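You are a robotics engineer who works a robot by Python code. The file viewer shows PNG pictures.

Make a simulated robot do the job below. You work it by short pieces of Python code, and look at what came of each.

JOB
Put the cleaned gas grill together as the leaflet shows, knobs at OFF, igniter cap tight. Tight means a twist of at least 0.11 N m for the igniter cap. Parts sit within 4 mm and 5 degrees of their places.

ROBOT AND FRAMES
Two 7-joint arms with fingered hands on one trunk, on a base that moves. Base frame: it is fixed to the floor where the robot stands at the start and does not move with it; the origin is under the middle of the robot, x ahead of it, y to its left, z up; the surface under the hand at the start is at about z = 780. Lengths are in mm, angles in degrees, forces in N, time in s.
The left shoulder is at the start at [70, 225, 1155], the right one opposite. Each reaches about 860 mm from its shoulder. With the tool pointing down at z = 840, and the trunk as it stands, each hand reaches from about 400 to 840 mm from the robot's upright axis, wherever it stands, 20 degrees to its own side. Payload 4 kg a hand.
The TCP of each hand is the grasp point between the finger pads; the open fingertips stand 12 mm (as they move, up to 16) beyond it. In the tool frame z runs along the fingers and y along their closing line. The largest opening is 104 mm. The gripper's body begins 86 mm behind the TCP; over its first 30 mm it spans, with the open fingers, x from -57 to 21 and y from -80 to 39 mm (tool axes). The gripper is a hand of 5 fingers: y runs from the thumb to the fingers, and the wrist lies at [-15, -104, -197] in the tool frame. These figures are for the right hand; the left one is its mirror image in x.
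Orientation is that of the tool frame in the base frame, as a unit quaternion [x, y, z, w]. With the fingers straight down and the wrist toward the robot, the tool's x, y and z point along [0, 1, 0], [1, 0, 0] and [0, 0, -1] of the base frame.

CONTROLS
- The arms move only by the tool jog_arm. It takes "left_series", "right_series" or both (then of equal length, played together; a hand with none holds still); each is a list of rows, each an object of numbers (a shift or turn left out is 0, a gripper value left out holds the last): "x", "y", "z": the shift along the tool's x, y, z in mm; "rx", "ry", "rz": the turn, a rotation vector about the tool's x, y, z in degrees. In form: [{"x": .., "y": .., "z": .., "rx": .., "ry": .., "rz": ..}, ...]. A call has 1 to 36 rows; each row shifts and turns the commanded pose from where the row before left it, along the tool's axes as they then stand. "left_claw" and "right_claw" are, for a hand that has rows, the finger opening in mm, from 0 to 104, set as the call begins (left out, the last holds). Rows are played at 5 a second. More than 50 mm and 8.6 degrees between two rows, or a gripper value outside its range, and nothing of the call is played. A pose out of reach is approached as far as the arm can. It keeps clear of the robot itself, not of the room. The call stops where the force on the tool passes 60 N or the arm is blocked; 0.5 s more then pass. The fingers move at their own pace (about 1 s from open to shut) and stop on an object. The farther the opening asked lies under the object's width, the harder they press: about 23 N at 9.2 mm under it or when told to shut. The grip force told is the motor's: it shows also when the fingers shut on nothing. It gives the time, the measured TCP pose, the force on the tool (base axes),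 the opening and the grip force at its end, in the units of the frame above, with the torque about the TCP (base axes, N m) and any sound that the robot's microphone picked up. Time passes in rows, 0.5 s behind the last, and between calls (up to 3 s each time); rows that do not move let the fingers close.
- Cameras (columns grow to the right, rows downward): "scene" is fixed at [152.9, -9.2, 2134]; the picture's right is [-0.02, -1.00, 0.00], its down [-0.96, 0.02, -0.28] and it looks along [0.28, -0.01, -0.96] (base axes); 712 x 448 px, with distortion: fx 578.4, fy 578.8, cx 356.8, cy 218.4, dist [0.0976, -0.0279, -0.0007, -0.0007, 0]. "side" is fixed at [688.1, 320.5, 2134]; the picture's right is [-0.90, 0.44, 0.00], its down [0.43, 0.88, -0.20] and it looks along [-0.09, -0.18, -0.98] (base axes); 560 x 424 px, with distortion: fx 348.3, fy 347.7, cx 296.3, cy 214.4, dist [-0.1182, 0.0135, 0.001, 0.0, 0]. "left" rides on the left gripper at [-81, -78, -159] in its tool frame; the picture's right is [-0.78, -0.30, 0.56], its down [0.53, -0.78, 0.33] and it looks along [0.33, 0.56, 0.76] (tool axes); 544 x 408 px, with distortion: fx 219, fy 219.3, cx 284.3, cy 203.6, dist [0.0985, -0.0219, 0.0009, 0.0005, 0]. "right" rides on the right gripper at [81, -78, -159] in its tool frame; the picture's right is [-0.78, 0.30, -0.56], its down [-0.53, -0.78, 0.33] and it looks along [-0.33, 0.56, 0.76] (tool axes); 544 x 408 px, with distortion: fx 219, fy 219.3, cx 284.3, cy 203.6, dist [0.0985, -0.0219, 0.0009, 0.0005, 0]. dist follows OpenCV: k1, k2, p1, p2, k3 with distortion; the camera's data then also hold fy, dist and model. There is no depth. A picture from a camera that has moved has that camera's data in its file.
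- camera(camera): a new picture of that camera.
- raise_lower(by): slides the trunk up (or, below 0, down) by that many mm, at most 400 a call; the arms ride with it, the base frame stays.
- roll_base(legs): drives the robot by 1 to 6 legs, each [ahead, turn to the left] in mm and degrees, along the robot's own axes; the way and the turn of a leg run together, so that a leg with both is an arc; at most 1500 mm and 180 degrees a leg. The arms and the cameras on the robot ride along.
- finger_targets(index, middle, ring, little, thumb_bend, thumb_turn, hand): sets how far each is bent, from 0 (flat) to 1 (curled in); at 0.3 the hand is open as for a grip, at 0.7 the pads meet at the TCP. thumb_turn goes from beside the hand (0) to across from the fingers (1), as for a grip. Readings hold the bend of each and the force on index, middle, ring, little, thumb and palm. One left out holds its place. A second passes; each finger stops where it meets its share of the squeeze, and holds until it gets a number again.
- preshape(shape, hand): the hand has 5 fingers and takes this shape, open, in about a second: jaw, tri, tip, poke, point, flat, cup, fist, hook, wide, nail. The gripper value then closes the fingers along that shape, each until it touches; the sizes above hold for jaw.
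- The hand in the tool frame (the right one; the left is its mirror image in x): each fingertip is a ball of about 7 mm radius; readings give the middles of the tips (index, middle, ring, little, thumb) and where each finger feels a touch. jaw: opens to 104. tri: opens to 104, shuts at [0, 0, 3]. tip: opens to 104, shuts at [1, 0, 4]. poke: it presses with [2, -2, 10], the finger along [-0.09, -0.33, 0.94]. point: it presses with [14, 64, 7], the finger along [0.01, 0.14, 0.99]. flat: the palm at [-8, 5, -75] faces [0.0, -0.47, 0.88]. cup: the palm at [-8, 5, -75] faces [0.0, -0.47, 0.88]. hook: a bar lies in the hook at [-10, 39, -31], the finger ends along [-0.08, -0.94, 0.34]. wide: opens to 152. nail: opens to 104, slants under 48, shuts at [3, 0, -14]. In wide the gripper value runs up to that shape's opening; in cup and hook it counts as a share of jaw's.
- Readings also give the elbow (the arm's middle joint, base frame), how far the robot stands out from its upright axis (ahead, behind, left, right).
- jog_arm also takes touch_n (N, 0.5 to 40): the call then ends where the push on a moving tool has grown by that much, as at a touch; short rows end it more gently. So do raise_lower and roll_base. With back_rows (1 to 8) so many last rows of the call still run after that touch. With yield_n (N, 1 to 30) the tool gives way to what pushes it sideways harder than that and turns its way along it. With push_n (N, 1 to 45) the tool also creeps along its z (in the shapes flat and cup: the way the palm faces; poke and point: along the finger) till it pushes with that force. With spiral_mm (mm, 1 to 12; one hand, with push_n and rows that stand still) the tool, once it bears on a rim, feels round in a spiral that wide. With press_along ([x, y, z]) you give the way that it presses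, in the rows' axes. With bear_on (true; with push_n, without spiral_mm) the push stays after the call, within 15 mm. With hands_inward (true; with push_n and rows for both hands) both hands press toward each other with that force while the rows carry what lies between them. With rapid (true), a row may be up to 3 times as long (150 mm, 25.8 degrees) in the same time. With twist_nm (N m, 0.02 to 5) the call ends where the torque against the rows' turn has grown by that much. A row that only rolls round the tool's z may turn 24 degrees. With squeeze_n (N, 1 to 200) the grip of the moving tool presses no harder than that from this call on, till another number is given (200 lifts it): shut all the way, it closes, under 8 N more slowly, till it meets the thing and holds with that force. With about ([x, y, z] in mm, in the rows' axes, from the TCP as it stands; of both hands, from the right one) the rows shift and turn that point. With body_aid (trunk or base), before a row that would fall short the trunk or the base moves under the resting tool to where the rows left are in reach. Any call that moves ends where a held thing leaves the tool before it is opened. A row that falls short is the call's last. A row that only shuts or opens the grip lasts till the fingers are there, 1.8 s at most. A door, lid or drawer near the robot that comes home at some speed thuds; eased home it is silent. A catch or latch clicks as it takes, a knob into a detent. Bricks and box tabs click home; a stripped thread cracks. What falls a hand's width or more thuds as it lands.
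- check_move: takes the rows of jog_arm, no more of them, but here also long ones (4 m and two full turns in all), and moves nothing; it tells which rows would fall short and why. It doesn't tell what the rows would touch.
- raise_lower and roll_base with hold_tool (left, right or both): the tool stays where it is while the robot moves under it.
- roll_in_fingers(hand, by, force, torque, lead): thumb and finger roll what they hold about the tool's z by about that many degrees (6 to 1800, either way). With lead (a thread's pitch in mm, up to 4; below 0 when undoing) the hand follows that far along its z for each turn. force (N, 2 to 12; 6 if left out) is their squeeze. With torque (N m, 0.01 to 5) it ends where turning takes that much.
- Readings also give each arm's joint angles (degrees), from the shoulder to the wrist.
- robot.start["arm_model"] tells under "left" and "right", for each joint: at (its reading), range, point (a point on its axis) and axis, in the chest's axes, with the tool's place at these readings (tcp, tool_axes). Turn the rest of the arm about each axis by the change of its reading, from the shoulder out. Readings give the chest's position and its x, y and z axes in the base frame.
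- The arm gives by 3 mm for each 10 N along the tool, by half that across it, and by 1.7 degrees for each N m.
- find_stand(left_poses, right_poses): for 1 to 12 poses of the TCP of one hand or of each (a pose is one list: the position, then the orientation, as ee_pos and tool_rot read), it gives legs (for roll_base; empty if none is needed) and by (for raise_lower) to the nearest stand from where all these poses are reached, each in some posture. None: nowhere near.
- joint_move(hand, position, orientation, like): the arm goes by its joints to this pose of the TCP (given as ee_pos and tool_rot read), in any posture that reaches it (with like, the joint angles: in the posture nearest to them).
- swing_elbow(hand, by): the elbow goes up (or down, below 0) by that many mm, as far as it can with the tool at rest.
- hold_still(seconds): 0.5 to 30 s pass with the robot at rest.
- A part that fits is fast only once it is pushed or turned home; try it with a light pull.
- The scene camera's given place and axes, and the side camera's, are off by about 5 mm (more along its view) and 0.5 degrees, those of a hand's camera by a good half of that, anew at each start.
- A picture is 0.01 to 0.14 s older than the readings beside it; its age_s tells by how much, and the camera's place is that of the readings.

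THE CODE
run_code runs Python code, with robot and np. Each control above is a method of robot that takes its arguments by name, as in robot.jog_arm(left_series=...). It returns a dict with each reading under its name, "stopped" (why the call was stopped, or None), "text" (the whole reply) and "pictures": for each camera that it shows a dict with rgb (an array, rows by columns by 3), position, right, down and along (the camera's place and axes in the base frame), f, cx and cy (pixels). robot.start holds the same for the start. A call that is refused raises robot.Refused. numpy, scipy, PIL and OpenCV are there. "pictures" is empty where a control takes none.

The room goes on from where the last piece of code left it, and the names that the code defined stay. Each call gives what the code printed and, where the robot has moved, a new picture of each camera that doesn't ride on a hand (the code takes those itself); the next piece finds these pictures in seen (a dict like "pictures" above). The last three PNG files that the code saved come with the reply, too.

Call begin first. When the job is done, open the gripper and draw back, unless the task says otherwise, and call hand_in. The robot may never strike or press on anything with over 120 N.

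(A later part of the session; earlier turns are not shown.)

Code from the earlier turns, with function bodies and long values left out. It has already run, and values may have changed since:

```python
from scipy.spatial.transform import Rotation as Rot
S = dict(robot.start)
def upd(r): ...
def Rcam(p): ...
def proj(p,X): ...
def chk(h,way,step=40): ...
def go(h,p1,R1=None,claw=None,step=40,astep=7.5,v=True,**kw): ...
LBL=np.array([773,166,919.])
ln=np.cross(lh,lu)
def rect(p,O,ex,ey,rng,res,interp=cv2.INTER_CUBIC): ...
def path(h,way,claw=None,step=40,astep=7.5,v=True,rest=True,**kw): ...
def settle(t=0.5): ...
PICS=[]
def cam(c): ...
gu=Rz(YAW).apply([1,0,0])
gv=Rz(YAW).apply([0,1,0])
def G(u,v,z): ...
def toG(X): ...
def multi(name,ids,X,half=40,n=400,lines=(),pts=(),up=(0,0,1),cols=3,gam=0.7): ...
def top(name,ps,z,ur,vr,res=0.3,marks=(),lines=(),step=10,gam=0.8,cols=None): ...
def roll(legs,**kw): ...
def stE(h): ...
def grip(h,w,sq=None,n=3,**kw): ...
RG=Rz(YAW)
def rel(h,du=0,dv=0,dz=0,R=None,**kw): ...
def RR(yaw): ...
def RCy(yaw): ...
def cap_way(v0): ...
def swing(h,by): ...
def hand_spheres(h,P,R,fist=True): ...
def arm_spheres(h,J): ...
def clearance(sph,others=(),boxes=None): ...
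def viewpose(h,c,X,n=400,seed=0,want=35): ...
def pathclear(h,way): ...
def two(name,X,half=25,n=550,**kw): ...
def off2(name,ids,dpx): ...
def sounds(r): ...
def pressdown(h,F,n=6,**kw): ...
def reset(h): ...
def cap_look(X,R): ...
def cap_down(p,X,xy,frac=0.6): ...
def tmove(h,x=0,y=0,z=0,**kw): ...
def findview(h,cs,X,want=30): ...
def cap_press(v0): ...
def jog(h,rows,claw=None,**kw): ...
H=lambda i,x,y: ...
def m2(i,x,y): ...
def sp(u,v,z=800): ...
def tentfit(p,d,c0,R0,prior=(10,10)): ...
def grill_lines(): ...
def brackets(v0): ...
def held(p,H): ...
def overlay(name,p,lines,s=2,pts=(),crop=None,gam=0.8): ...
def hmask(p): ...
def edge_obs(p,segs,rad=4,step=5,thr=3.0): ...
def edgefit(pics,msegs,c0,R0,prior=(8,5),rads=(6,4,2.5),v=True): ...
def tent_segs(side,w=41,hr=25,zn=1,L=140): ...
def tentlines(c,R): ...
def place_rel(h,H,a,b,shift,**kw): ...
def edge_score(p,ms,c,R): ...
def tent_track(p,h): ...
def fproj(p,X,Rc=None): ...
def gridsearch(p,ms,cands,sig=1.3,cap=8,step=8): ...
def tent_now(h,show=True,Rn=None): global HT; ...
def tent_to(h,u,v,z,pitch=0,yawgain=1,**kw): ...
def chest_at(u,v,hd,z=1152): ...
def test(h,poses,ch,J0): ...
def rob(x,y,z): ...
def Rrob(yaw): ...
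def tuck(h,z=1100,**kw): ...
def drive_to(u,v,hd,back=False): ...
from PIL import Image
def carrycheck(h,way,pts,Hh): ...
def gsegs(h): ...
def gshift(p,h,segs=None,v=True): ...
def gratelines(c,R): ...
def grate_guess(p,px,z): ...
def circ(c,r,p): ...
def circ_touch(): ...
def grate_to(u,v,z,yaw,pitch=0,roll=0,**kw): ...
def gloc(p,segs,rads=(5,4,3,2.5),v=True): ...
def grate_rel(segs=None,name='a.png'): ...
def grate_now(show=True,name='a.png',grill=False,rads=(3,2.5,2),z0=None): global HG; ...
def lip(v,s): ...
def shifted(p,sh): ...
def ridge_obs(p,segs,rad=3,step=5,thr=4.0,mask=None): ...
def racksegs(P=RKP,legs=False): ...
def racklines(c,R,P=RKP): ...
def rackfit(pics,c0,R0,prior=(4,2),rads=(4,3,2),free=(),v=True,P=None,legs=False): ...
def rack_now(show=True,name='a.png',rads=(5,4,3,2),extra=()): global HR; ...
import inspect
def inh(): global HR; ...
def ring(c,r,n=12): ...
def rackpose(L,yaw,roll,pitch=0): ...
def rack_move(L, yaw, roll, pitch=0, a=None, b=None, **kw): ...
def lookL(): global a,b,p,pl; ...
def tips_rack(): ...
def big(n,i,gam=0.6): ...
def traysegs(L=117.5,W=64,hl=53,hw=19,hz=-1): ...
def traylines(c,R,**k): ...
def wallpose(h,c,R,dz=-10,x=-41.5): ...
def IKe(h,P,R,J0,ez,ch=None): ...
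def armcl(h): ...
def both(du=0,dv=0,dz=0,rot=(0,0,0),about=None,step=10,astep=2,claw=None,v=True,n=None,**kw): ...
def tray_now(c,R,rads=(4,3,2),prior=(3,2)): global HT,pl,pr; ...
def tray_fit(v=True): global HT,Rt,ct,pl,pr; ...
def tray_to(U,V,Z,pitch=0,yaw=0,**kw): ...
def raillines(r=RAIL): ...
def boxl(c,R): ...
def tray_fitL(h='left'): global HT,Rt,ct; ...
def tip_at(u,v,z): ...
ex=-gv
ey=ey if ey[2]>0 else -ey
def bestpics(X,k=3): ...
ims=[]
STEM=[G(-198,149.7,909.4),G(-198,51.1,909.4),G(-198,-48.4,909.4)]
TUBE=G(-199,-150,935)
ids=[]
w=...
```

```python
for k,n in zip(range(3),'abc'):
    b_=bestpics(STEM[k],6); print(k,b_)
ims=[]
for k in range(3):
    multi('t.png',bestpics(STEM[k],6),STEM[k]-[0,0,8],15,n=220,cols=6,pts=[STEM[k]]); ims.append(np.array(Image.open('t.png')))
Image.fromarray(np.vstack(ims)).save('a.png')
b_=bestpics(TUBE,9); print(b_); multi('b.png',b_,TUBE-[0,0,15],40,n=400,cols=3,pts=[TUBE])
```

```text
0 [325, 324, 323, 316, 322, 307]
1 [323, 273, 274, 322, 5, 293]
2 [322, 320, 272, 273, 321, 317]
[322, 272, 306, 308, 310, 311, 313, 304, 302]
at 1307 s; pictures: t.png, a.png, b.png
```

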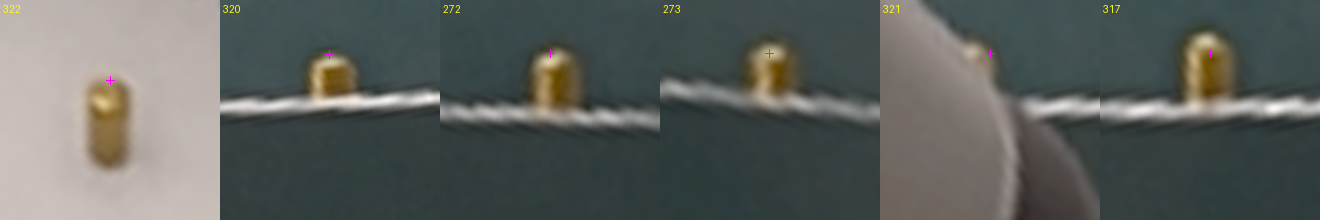

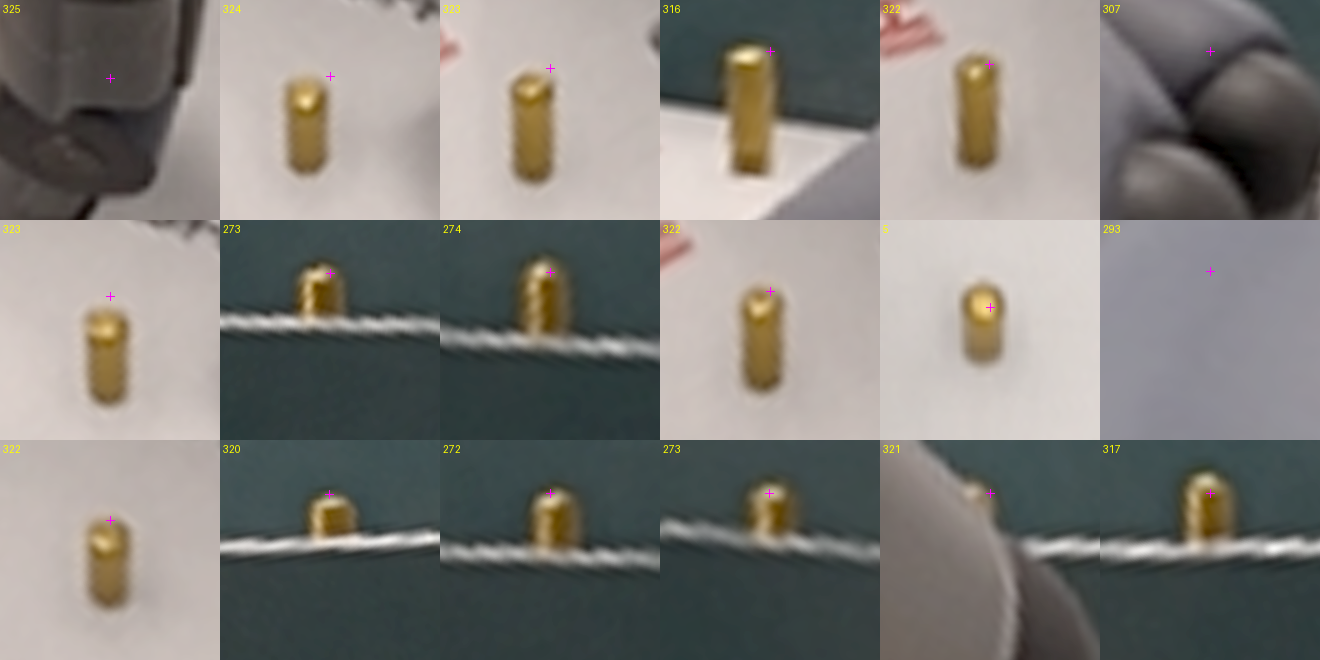

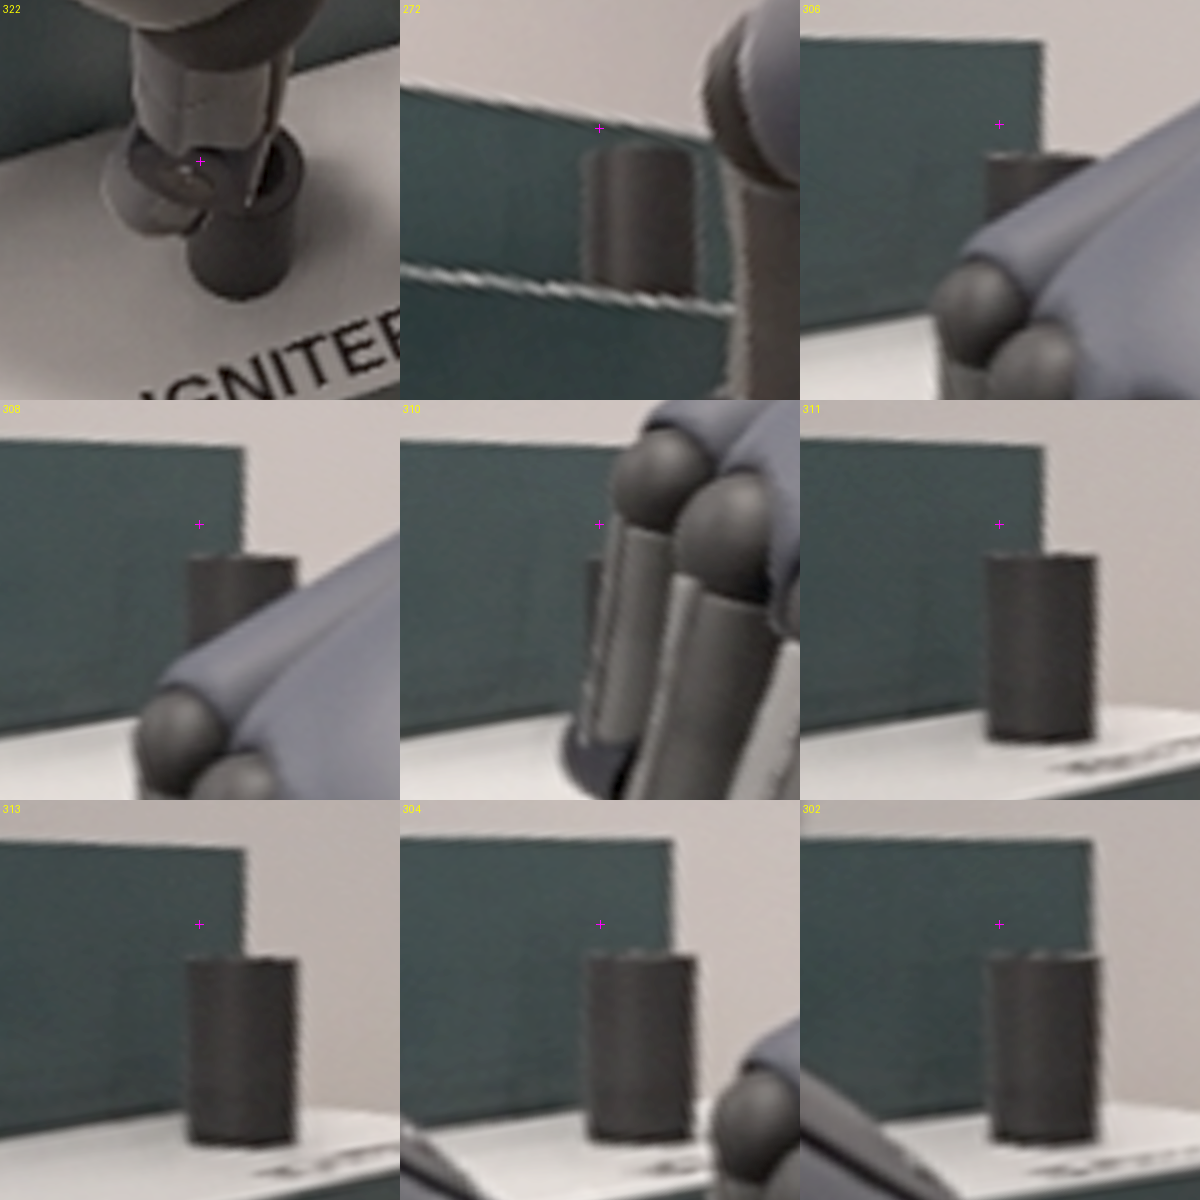

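```python
rel('right',0,0,45,step=20,v=False)
w=[(G(-200,-150,1010),RR(40)),(G(-170,-350,980),RR(20)),(G(-130,-510,930),RR(0))]
carrycheck('right',w,[(0,0,12)],(np.zeros(3),Rot.identity()))
for P,R in [(G(-95,-484,805),RR(0)),(G(-117,-542,805),RR(35)),(G(-117,-542,805),RR(-55)),(G(-183,-590,805),RR(-50)),(G(-183,-590,805),RR(40)),(G(-37,-564,820),RR(0))]:
    for ez in (900,1000,1100,1200):
        J,e,el=IKe('right',P,R,np.array([70,45,-50,90,90,-80,0.]),ez); print(toG(P).round(),ez,J.round(),round(e,1),el.round(),round(clearance(arm_spheres('right',J))),round(clearance(hand_spheres('right',P,R)[3:])))
```

```text
[-214.  162.  996.] 49 56 [-300. -239. 1237.] 0 [ 105.    8. -100.   96.   82.  -49.   37.]
[-213.  134.  998.] 51 57 [-304. -266. 1240.] 0 [ 105.   13. -100.  101.   81.  -49.   38.]
[-212.  105.  999.] 52 57 [-311. -292. 1242.] 0 [ 106.   18. -101.  105.   81.  -50.   39.]
[-211.   77. 1000.] 53 58 [-319. -318. 1243.] 0 [ 107.   22. -101.  108.   80.  -50.   40.]
[-209.   49. 1001.] 54 59 [-329. -343. 1243.] 0 [ 107.   27. -102.  111.   80.  -50.   39.]
[-208.   20. 1003.] 56 59 [-342. -367. 1243.] 0 [ 108.   32. -103.  114.   80.  -50.   39.]
[-207.   -8. 1004.] 57 60 [-356. -391. 1241.] 0 [ 108.   36. -103.  116.   81.  -50.   37.]
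[-205.  -37. 1005.] 58 61 [-372. -413. 1239.] 0 [ 109.   41. -104.  118.   81.  -50.   36.]
[-204.  -65. 1006.] 59 62 [-389. -433. 1235.] 0 [ 110.   46. -105.  119.   82.  -51.   33.]
[-203.  -93. 1008.] 60 63 [-407. -452. 1231.] 0 [ 110.   50. -105.  120.   83.  -51.   31.]
[-201. -122. 1009.] 60 63 [-427. -469. 1226.] 0 [ 111.   55. -105.  120.   85.  -52.   28.]
[-200. -150. 1010.] 60 64 [-446. -484. 1220.] 0 [ 111.   59. -106.  120.   86.  -52.   24.]
[-196. -179. 1006.] 54 59 [-464. -496. 1212.] 0 [ 111.   63. -106.  120.   86.  -53.   23.]
[-191. -207. 1001.] 48 54 [-481. -506. 1205.] 0 [ 111.   67. -107.  119.   86.  -53.   21.]
[-187. -236.  997.] 42 50 [-497. -514. 1199.] 0 [ 111.   70. -107.  118.   86.  -53.   19.]
[-183. -264.  993.] 46 52 [-511. -520. 1193.] 0 [ 111.   73. -108.  116.   86.  -53.   17.]
[-179. -293.  989.] 64 64 [-524. -525. 1187.] 0 [ 111.   76. -108.  114.   86.  -53.   15.]
[-174. -321.  984.] 89 82 [-535. -528. 1183.] 0 [ 110.   78. -109.  112.   87.  -53.   13.]
[-170. -350.  980.] 115 104 [-545. -531. 1179.] 0 [ 110.   80. -109.  109.   87.  -53.   11.]
[-163. -377.  972.] 141 126 [-549. -532. 1175.] 0 [ 109.   80. -109.  106.   87.  -52.   10.]
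[-157. -403.  963.] 151 149 [-552. -533. 1173.] 0 [ 108.   81. -110.  102.   87.  -51.    9.]
[-150. -430.  955.] 143 162 [-552. -533. 1171.] 0 [ 107.   81. -110.   99.   87.  -50.    9.]
[-143. -457.  947.] 135 143 [-551. -533. 1170.] 0 [ 105.   81. -110.   95.   87.  -48.    8.]
[-137. -483.  938.] 126 123 [-548. -532. 1169.] 0 [ 104.   80. -110.   90.   88.  -47.    8.]
[-130. -510.  930.] 118 102 [-542. -531. 1168.] 0 [ 102.   79. -110.   85.   89.  -45.    7.]
[ -95. -484.  805.] 900 [ 32.  20.  29.  75.  20. -81. -32.] 0.1 [-443. -331.  906.] 108 97
[ -95. -484.  805.] 1000 [ 30.  56. -23.  75.  59. -55.  -1.] 0.0 [-509. -479. 1000.] 130 97
[ -95. -484.  805.] 1100 [ 64.  69. -82.  75.  79. -35.  10.] 0.0 [-494. -510. 1100.] 105 97
[ -95. -484.  805.] 1200 [ 105.   60. -146.   75.  107.  -15.    8.] 0.1 [-449. -491. 1187.] 124 97
[-117. -542.  805.] 900 [ 44.  33.  30.  45.  36. -90. -76.] 1.3 [-419. -400.  976.] 16 13
[-117. -542.  805.] 1000 [ 41.  47.  -5.  45.  71. -78. -67.] 0.0 [-459. -452. 1000.] 15 13
[-117. -542.  805.] 1100 [ 70.  63. -89.  45. 134. -54. -73.] 0.0 [-464. -495. 1100.] 15 13
[-117. -542.  805.] 1200 [  88.   60. -129.   45.  163.  -49.  -83.] 0.9 [-444. -489. 1140.] 16 13
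[-117. -542.  805.] 900 [ 31.  19.  24.  78. -13. -79.  24.] 0.0 [-446. -323.  900.] 103 97
[-117. -542.  805.] 1000 [ 32.  55. -28.  78.  27. -74.  64.] 0.0 [-500. -474. 1000.] 141 97
[-117. -542.  805.] 1100 [ 67.  66. -85.  78.  45. -62.  82.] 0.0 [-481. -504. 1100.] 111 97
[-117. -542.  805.] 1200 [ 105.   57. -146.   78.   61.  -45.   98.] 0.0 [-435. -482. 1192.] 133 97
[-183. -590.  805.] 900 [ 16.  33.  22.  85.   8. -79.  25.] 0.0 [-527. -395.  900.] 109 74
[-183. -590.  805.] 1000 [ 10.  61.  -7.  85.  32. -69.  54.] 0.0 [-571. -496. 1000.] 109 74
[-183. -590.  805.] 1100 [ 41.  78. -59.  85.  45. -55.  73.] 0.0 [-556. -529. 1100.] 86 74
[-183. -590.  805.] 1200 [ 110.   74. -146.   85.   53.  -42.   88.] 0.1 [-517. -523. 1179.] 92 74
[-183. -590.  805.] 900 [ 40.  39.  37.  45.  37. -98. -86.] 1.3 [-447. -425.  976.] -38 -41
[-183. -590.  805.] 1000 [ 33.  52.   5.  45.  74. -85. -78.] 0.0 [-493. -471. 1000.] -40 -41
[-183. -590.  805.] 1100 [ 62.  70. -81.  45. 135. -62. -84.] 0.0 [-505. -514. 1100.] -40 -41
[-183. -590.  805.] 1200 [  87.   68. -128.   45.  163.  -57.  -93.] 0.9 [-484. -511. 1139.] -39 -41
[ -37. -564.  820.] 900 [ 52.  31.  22.  38.  23. -67. -41.] 2.1 [-389. -388. 1001.] 52 48
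[ -37. -564.  820.] 1000 [ 53.  31.  22.  37.  24. -67. -41.] 0.1 [-387. -389. 1006.] 50 48
[ -37. -564.  820.] 1100 [ 74.  54. -91.  37. 113. -40. -28.] 0.0 [-419. -466. 1100.] 50 48
[ -37. -564.  820.] 1200 [  91.   49. -142.   37.  163.  -31.  -44.] 1.0 [-394. -451. 1148.] 51 48
at 1308 s; pictures: scene, side
```

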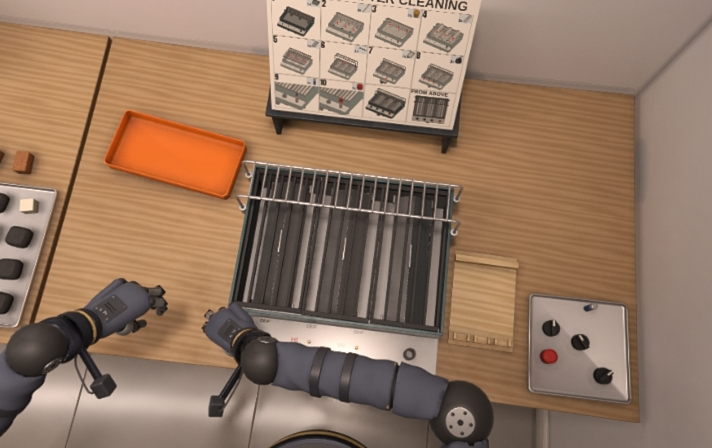

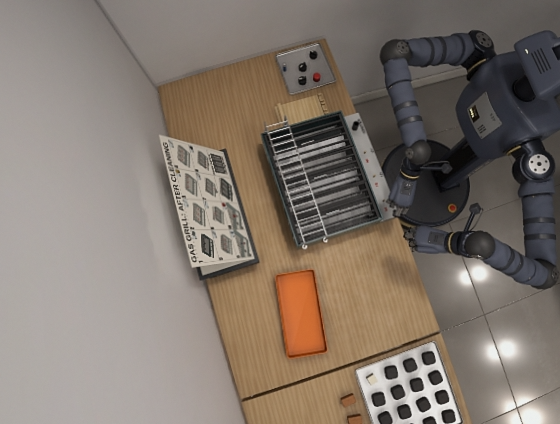

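```python
path('right',w[:2],step=35,astep=6,v=False)
ids=[]
for P,R in [(G(-70,-470,890),RR(5)),(G(-110,-570,875),RR(-25)),(G(-170,-540,870),RR(-60)),(G(-200,-480,870),RR(0))]:
    w_=[(P,R)]; c=pathclear('right',w_); t=chk('right',w_)[:30]; print(round(c),t)
    if c>25: go('right',P,R,step=25,astep=6,v=False); settle(); ids.append(cam('right')['id'])
print(ids); stE('right')
top('a.png',ids,816,(-230,0),(-640,-440),res=0.35,cols=2); big('b.png',ids[0]); big('c.png',ids[2])
```

```text
97 every row is in reach
right fi
46 every row is in reach
right fi
51 every row is in reach
right fi
77 every row is in reach
right fi
[326, 327, 328, 329]
   elbow G [-598.47 -538.92 1153.9 ] out [557.0, 270.0, 611.0, 612.0]
at 1325 s; pictures: scene, side, a.png, b.png, c.png
```

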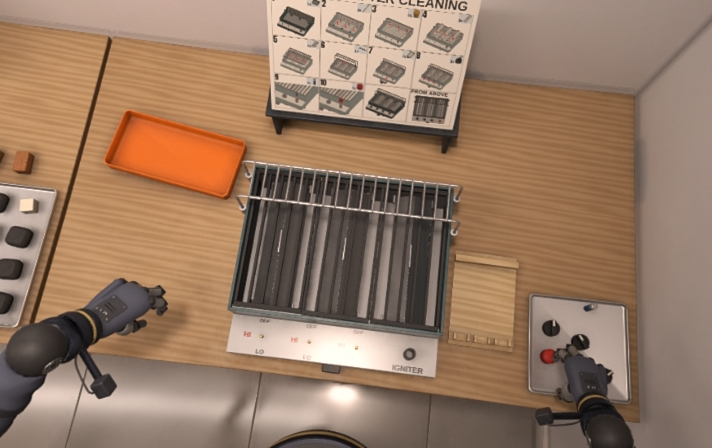

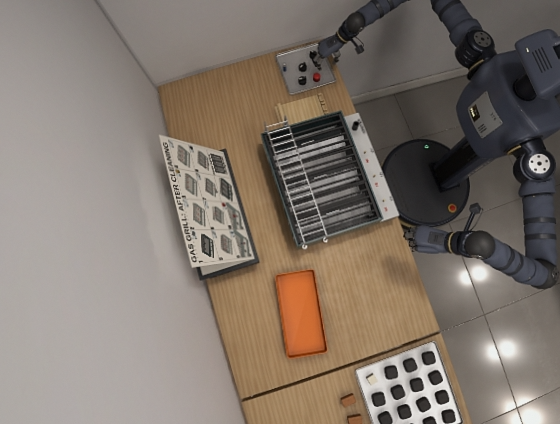

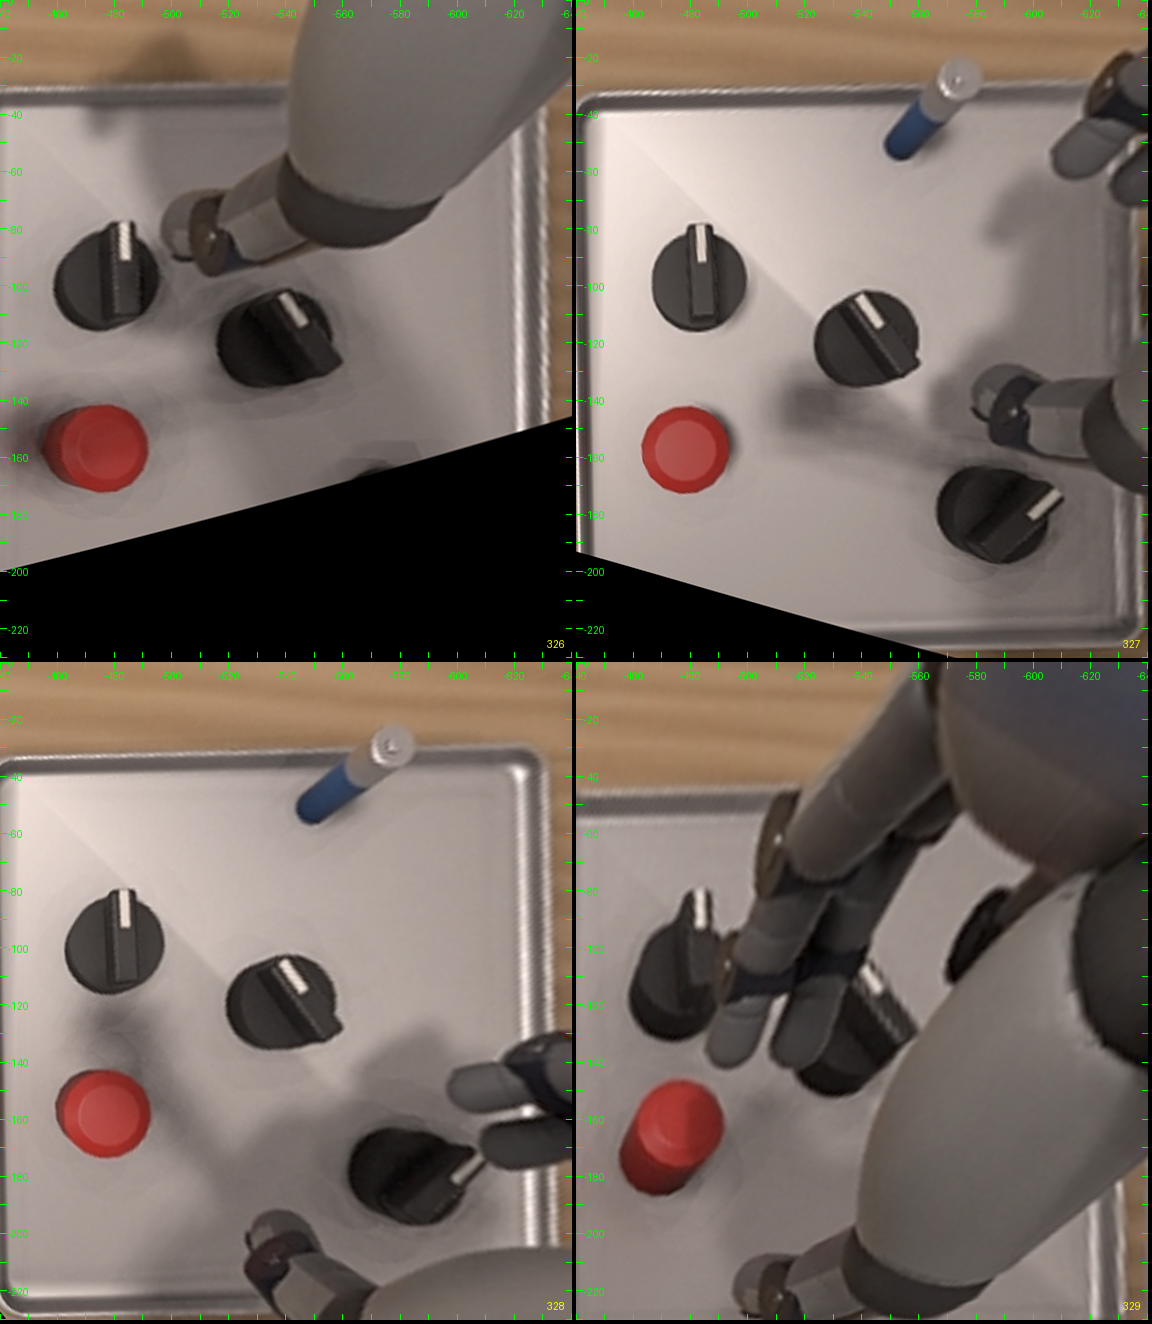

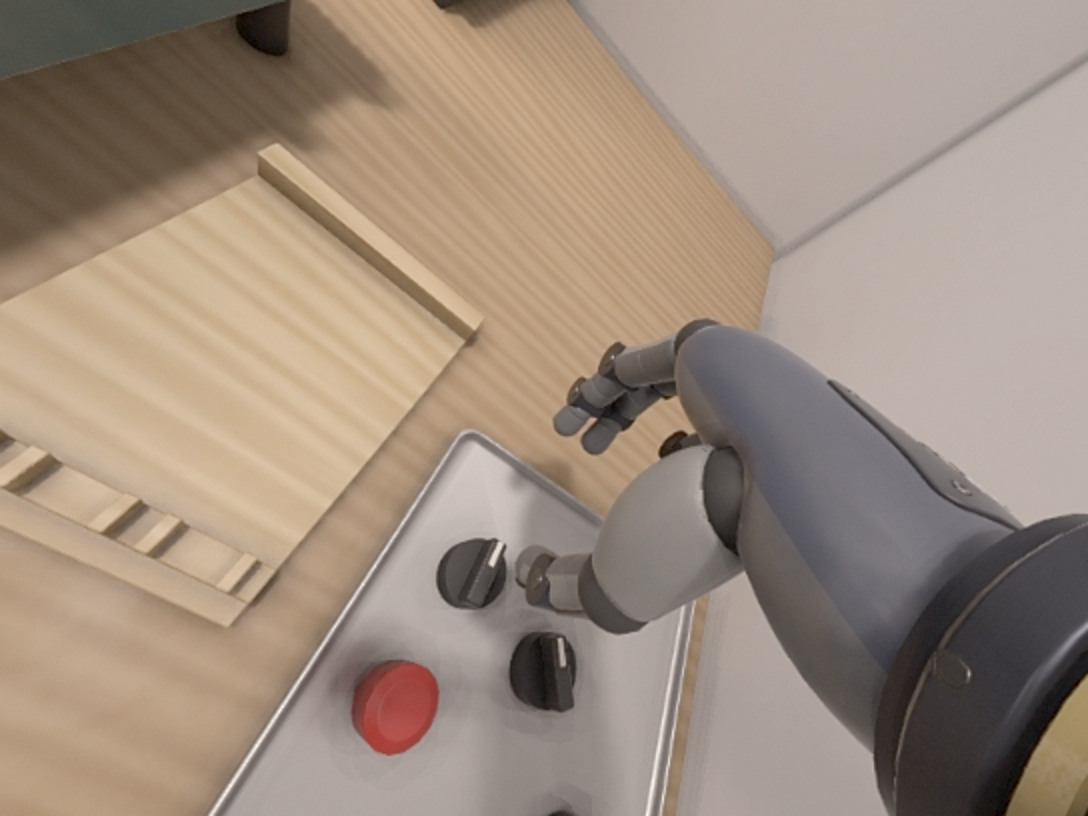

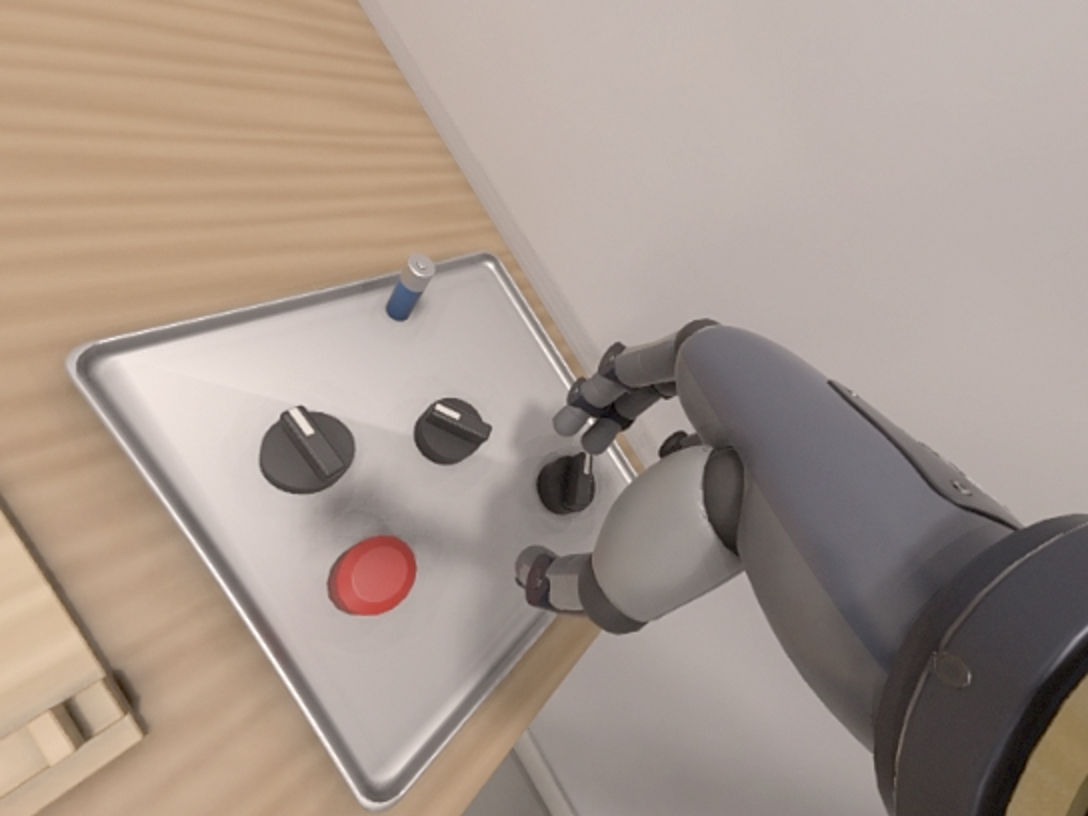

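```python
KN=dict(r=17.5,hd=17,ht=31,rl=16.5,rw=4.5)
def knoblines(c,R,K=KN):
    L=[[c+R.apply([K['r']*np.cos(t),K['r']*np.sin(t),z]) for t in np.linspace(0,2*np.pi,25)] for z in (0,K['hd'])]
    L+=[[c+R.apply([x*K['rl'],y*K['rw'],K['ht']]) for x,y in ((1,1),(1,-1),(-1,-1),(-1,1),(1,1))]]
    L+=[[c+R.apply([3.5,0,K['ht']]),c+R.apply([K['rl'],0,K['ht']])]]
    return L
Rk=lambda a: RG*Rot.from_euler('z',a,degrees=True)
k1=G(-94.5,-483.7,785.3)
multi('a.png',[326,327,328,329],k1+[0,0,15],32,n=500,cols=2,lines=knoblines(k1,Rk(0)),gam=0.45)
multi('b.png',[326,327,328,329],k1+[0,0,15],32,n=500,cols=2,gam=0.4)
```

```text
at 1325 s; pictures: a.png, b.png
```

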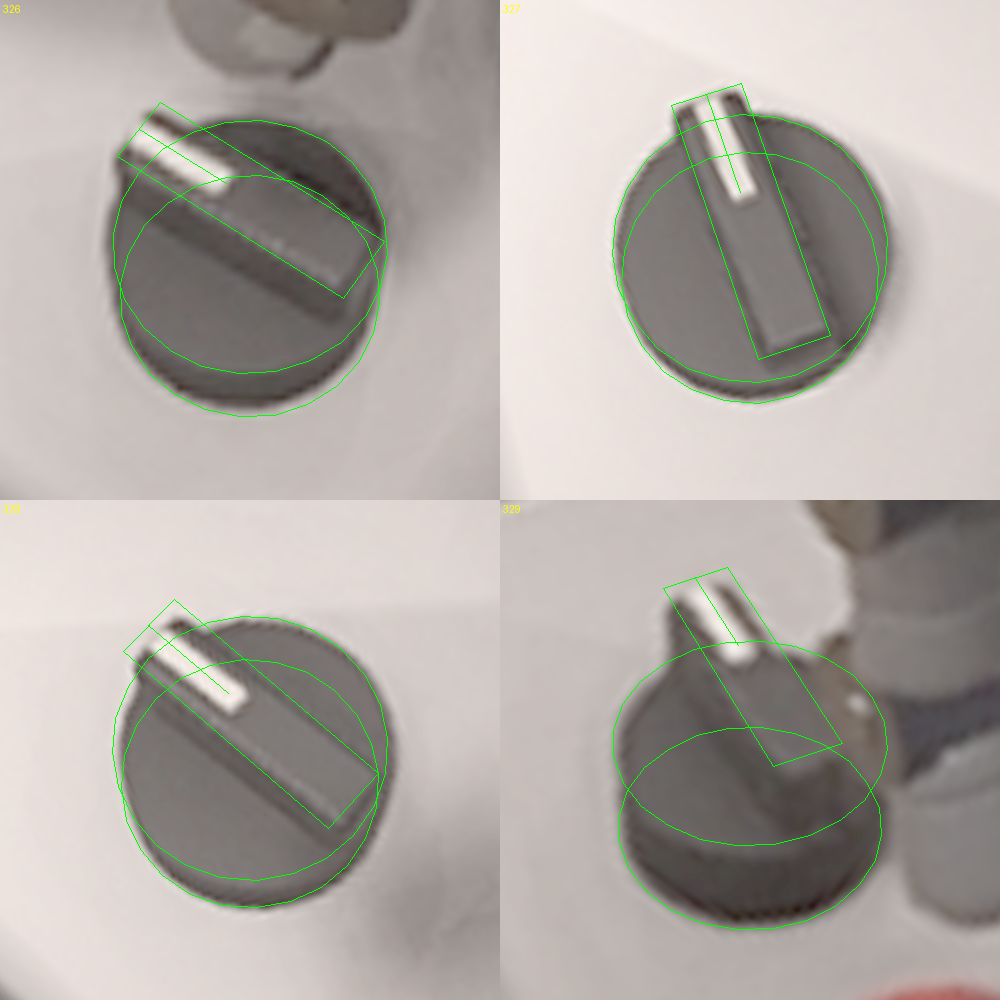

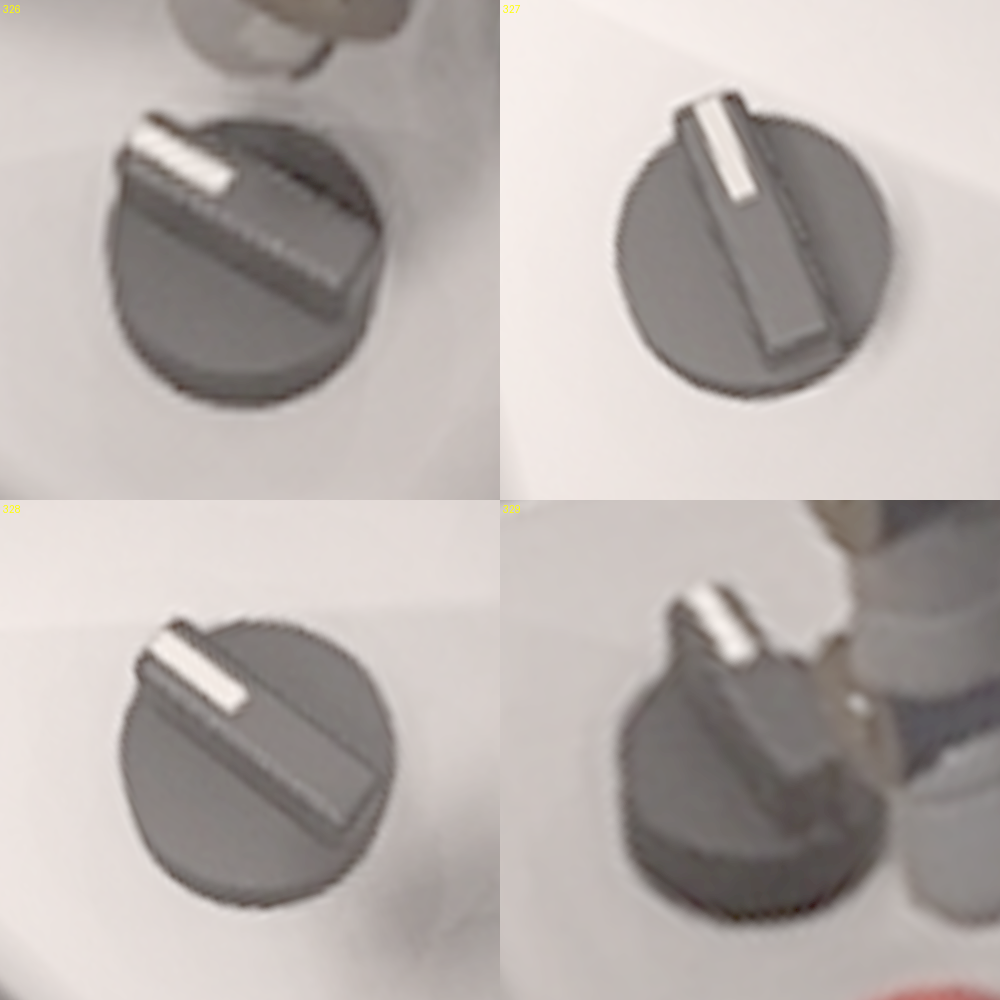

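```python
KN=dict(r=17.3,hd=16.5,ht=30.3,rl=16,rw=4.5)
def RK(yaw=90,lean=8): return RG*Rot.from_euler('z',yaw-90,degrees=True)*Rot.from_euler('y',-lean,degrees=True)*RG.inv()*RR(90)
from scipy.ndimage import label as cclabel
def markfind(p,c,a,zt,rad=7):
    "c: knob axis guess, a: mark angle. returns centre (on plane zt) and angle"
    X=np.array([c[0],c[1],zt])+Rk(a).apply([9.5,0,0]); res=0.1
    im=rect(p,X,gu,gv,(-14,14,-14,14),res).astype(float).mean(2); n=im.shape[0]; yy,xx=np.mgrid[:n,:n]; U=-14+xx*res; V=14-yy*res
    A=U*np.cos(np.radians(a))+V*np.sin(np.radians(a)); B=-U*np.sin(np.radians(a))+V*np.cos(np.radians(a))
    win=(abs(A)<4)&(abs(B)<3); pk=np.percentile(im[win],97); lo=np.percentile(im[(abs(A)<6)&(abs(B)<5)],15)
    m=(im>(pk+lo)/2); lab,_=cclabel(m); j=np.argmax(np.where(win,im,0)); m=lab==lab.ravel()[j]
    # use the inner part only: the outer end may merge with a bright background
    a0=A[m].min(); mm=m&(A<a0+10.5)&(A>a0+1.5); k=np.polyfit(A[mm],B[mm],1); ang=a+np.degrees(np.arctan(k[0]))
    a0=np.percentile(A[m&(abs(B-np.polyval(k,A))<1)],0.5); Am=A[mm].mean(); Bm=B[mm].mean()
    cen=X+Rk(a).apply([Am,Bm,0])-Rk(ang).apply([Am-a0+3,0,0]); return cen,ang,mm.sum()*res*res/9
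for i in (326,327,328,329):
    for c_,a_ in ((G(-94.5,-483.7,0),0),(G(-117,-542,0),35),(G(-183,-592,0),-50)):
        try: cen,ang,w_=markfind(PICS[i],c_,a_,815.6); print(i,toG(cen).round(1),round(ang,1),round(w_,1))
        except Exception as e: print(i,'x')
w=[(G(-120,-484,880),RK(45,4)),(G(-95,-483.7,845),RK(90)),(G(-95,-483.7,813),RK(90))]
print(chk('right',w)[:300],pathclear('right',w[:2]))
```

```text
326 [ -93.3 -482.9  815.6] -10.5 5.4
326 [-125.8 -549.8  815.6] 16.3 7.3
326 [-192.7 -583.8  815.6] -40.0 12.3
327 [ -93.  -486.8  815.6] 14.0 9.4
327 [-125.8 -550.9  815.6] 37.4 1.9
327 [-182.9 -597.1  815.6] -47.4 3.4
328 [ -87.7 -489.8  815.6] -13.8 4.8
328 [-118.  -548.7  815.6] 36.4 4.6
328 [-181.9 -600.8  815.6] 2.9 5.7
329 [ -95.  -492.3  815.6] 39.6 15.5
329 [-124.6 -545.9  815.6] -2.5 5.7
329 [-181.  -585.6  815.6] -19.5 9.6
right hand would fall short: row 14, 15 (row 14: the arm is stretched; short by 3.0 mm and 3.0 degrees; the last pose is in reach with the trunk moved by -100.0 mm; with body_aid the robot looks for a place from which the rows are in reach)
right fingertips at the last pose, as now bent (base frame) 39.30000000000007
at 1325 s; pictures: scene, side
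```

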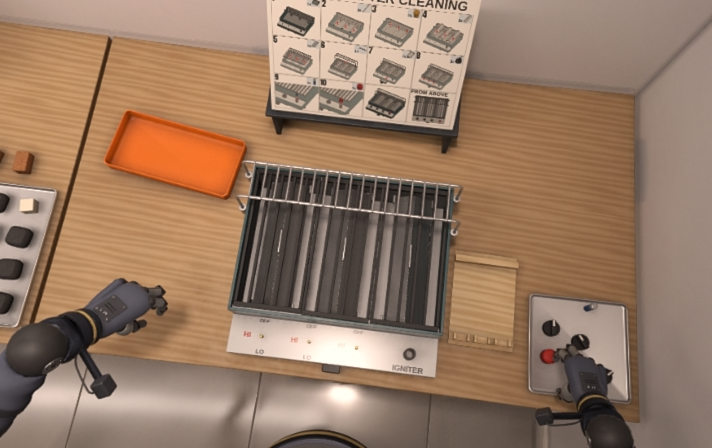

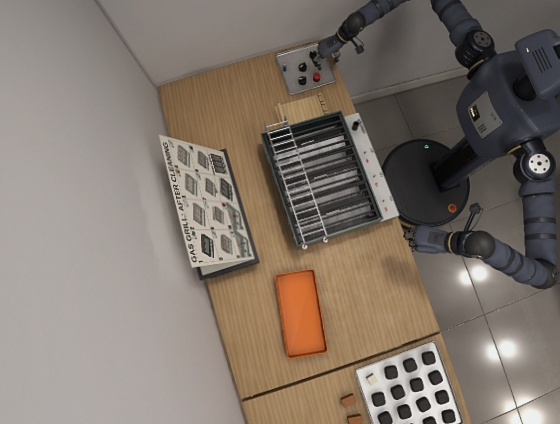

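```python
def markfind(p,c,a,zt):
    X=np.array([c[0],c[1],zt])+Rk(a).apply([9.5,0,0]); res=0.1
    im=rect(p,X,Rk(a).apply([1,0,0]),Rk(a).apply([0,1,0]),(-12,12,-6,6),res).astype(float).mean(2); yy,xx=np.mgrid[:im.shape[0],:im.shape[1]]; A=-12+xx*res; B=6-yy*res
    win=(abs(A+1.5)<2.5)&(abs(B)<3); pk=np.percentile(im[win],97); lo=np.percentile(im[(abs(A+1.5)<4)&(abs(B)<5)],15)
    j=np.argmax(np.where(win,im,0)); b0=B.ravel()[j]
    m=(im>(pk+lo)/2)&(A<3)&(abs(B-b0)<3.6); lab,_=cclabel(m); m=lab==lab.ravel()[j]
    a0=A[m].min(); mm=m&(A>a0+1.5); k=np.polyfit(A[mm],B[mm],1); ang=a+np.degrees(np.arctan(k[0]))
    a0=A[m&(abs(B-np.polyval(k,A))<0.8)].min(); Am=A[mm].mean(); Bm=B[mm].mean()
    return X+Rk(a).apply([Am,Bm,0])-Rk(a).apply([Am-a0+3,0,0]),ang,mm.sum()*res*res/(1.5-a0)
for i in (326,327,328,329):
    for c_,a_ in ((G(-94.5,-483.7,0),0),(G(-117,-546,0),35),(G(-183,-596,0),-50)):
        try: cen,ang,w_=markfind(PICS[i],c_,a_,815.6); print(i,toG(cen).round(1),round(ang,1),round(w_,1))
        except Exception as e: print(i,'x')
rel('right',0,20,30,step=20,v=False); roll([[45,0]])
w=[(G(-120,-484,890),RK(45,4)),(G(-95,-483.7,845),RK(90)),(G(-95,-483.7,813),RK(90))]
print(chk('right',w)[:100],pathclear('right',w[:2]))
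```

```text
326 [ -93.6 -483.7  815.6] 2.4 3.3
326 [-116.  -548.3  815.6] 35.6 3.2
326 [-186.5 -591.8  815.6] -50.0 19.9
327 [ -94.5 -483.8  815.6] 1.6 3.1
327 [-116.7 -548.4  815.6] 36.1 3.3
327 [-182.7 -596.8  815.6] -46.9 3.3
328 [ -95.6 -483.6  815.6] 2.5 3.2
328 [-117.6 -548.1  815.6] 36.4 3.3
328 [-183.6 -596.5  815.6] -48.6 3.3
329 [ -95.4 -483.5  815.6] 1.5 3.1
329 [-117.4 -548.4  815.6] 33.7 3.2
329 [-181.2 -599.   815.6] -61.8 5.7
base G [-646.88   15.2 ] heading G -0.47000000000000064 out [557.0, 270.0, 611.0, 615.0] chest [-194.5, 105.4, 1161.4]
every row is in reach
right fingertips at the last pose, as now bent (base frame): [[274.0, -430.0,  39.299999999999955
at 1328 s; pictures: scene, side
```

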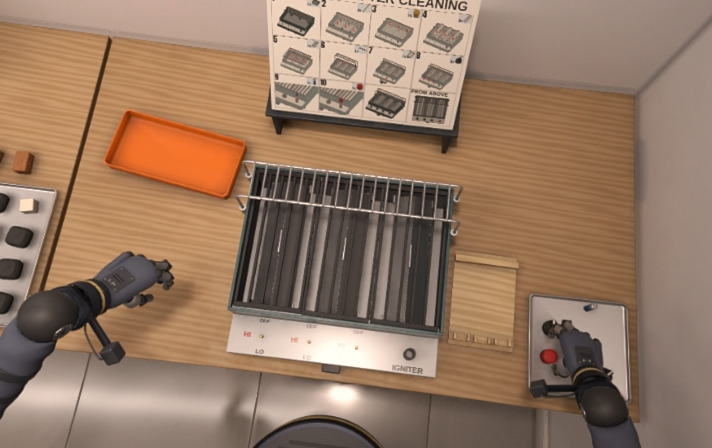

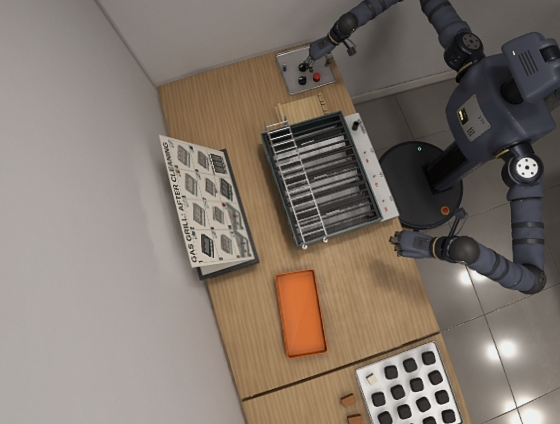

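```python
K2=(G(-117,-548.3,785.3),36); K3=(G(-183.2,-596.6,785.3),-48)
w=[(G(-120,-484,890),RK(45,4)),(G(-95,-483.7,850),RK(92))]
path('right',w,step=20,astep=6,claw=30); armcl('right'); pr=cam('right')
k1=G(-95,-483.7,785.3); overlay('a.png',pr,knoblines(k1,Rk(2)),s=5,crop=(200,170,400,330),gam=0.5)
go('right',G(-95,-483.7,830),RK(92),step=5,touch_n=4); pr=cam('right'); overlay('b.png',pr,knoblines(k1,Rk(2)),s=5,crop=(200,170,400,330),gam=0.5); print(S['right_fingertips'])
```

```text
right t=1332.2 est=[ 276.72 -462.21  850.2 ] d=[-0.72  0.51  0.1 ] q=[0.053, 0.996, -0.005, 0.07] F=[-1.0, 0.3, -0.4] T=[0.02, 0.0, 0.0] gap=31.3 gf=0.1 ff=[0.0, 0.1, 0.1, 0.1, 0.0, 0.0] elb=[-12.9, -418.2, 1126.6] J=[78.9, 58.0, -96.2, 42.0, 135.3, -83.4, -119.0]
right arm clearance 42 elbow [-389. -479. 1127.]
right t=1334.1 est=[ 277.96 -463.35  829.79] d=[-0.16 -0.25 -0.29] q=[0.053, 0.996, -0.005, 0.07] F=[-0.2, -0.5, 0.0] T=[0.0, 0.02, -0.01] gap=31.3 gf=0.2 ff=[0.0, 0.1, 0.0, 0.0, 0.1, 0.0] elb=[-4.7, -410.5, 1112.5] J=[76.1, 55.8, -95.3, 38.1, 135.8, -83.1, -121.5]
[[7.6, 22.1, 4.0], [-9.3, 22.0, 3.9], [-25.0, -7.6, -55.5], [-35.9, -8.4, -61.9], [0.1, -23.2, 2.6]]
at 1334 s; pictures: scene, side, a.png, b.png
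```

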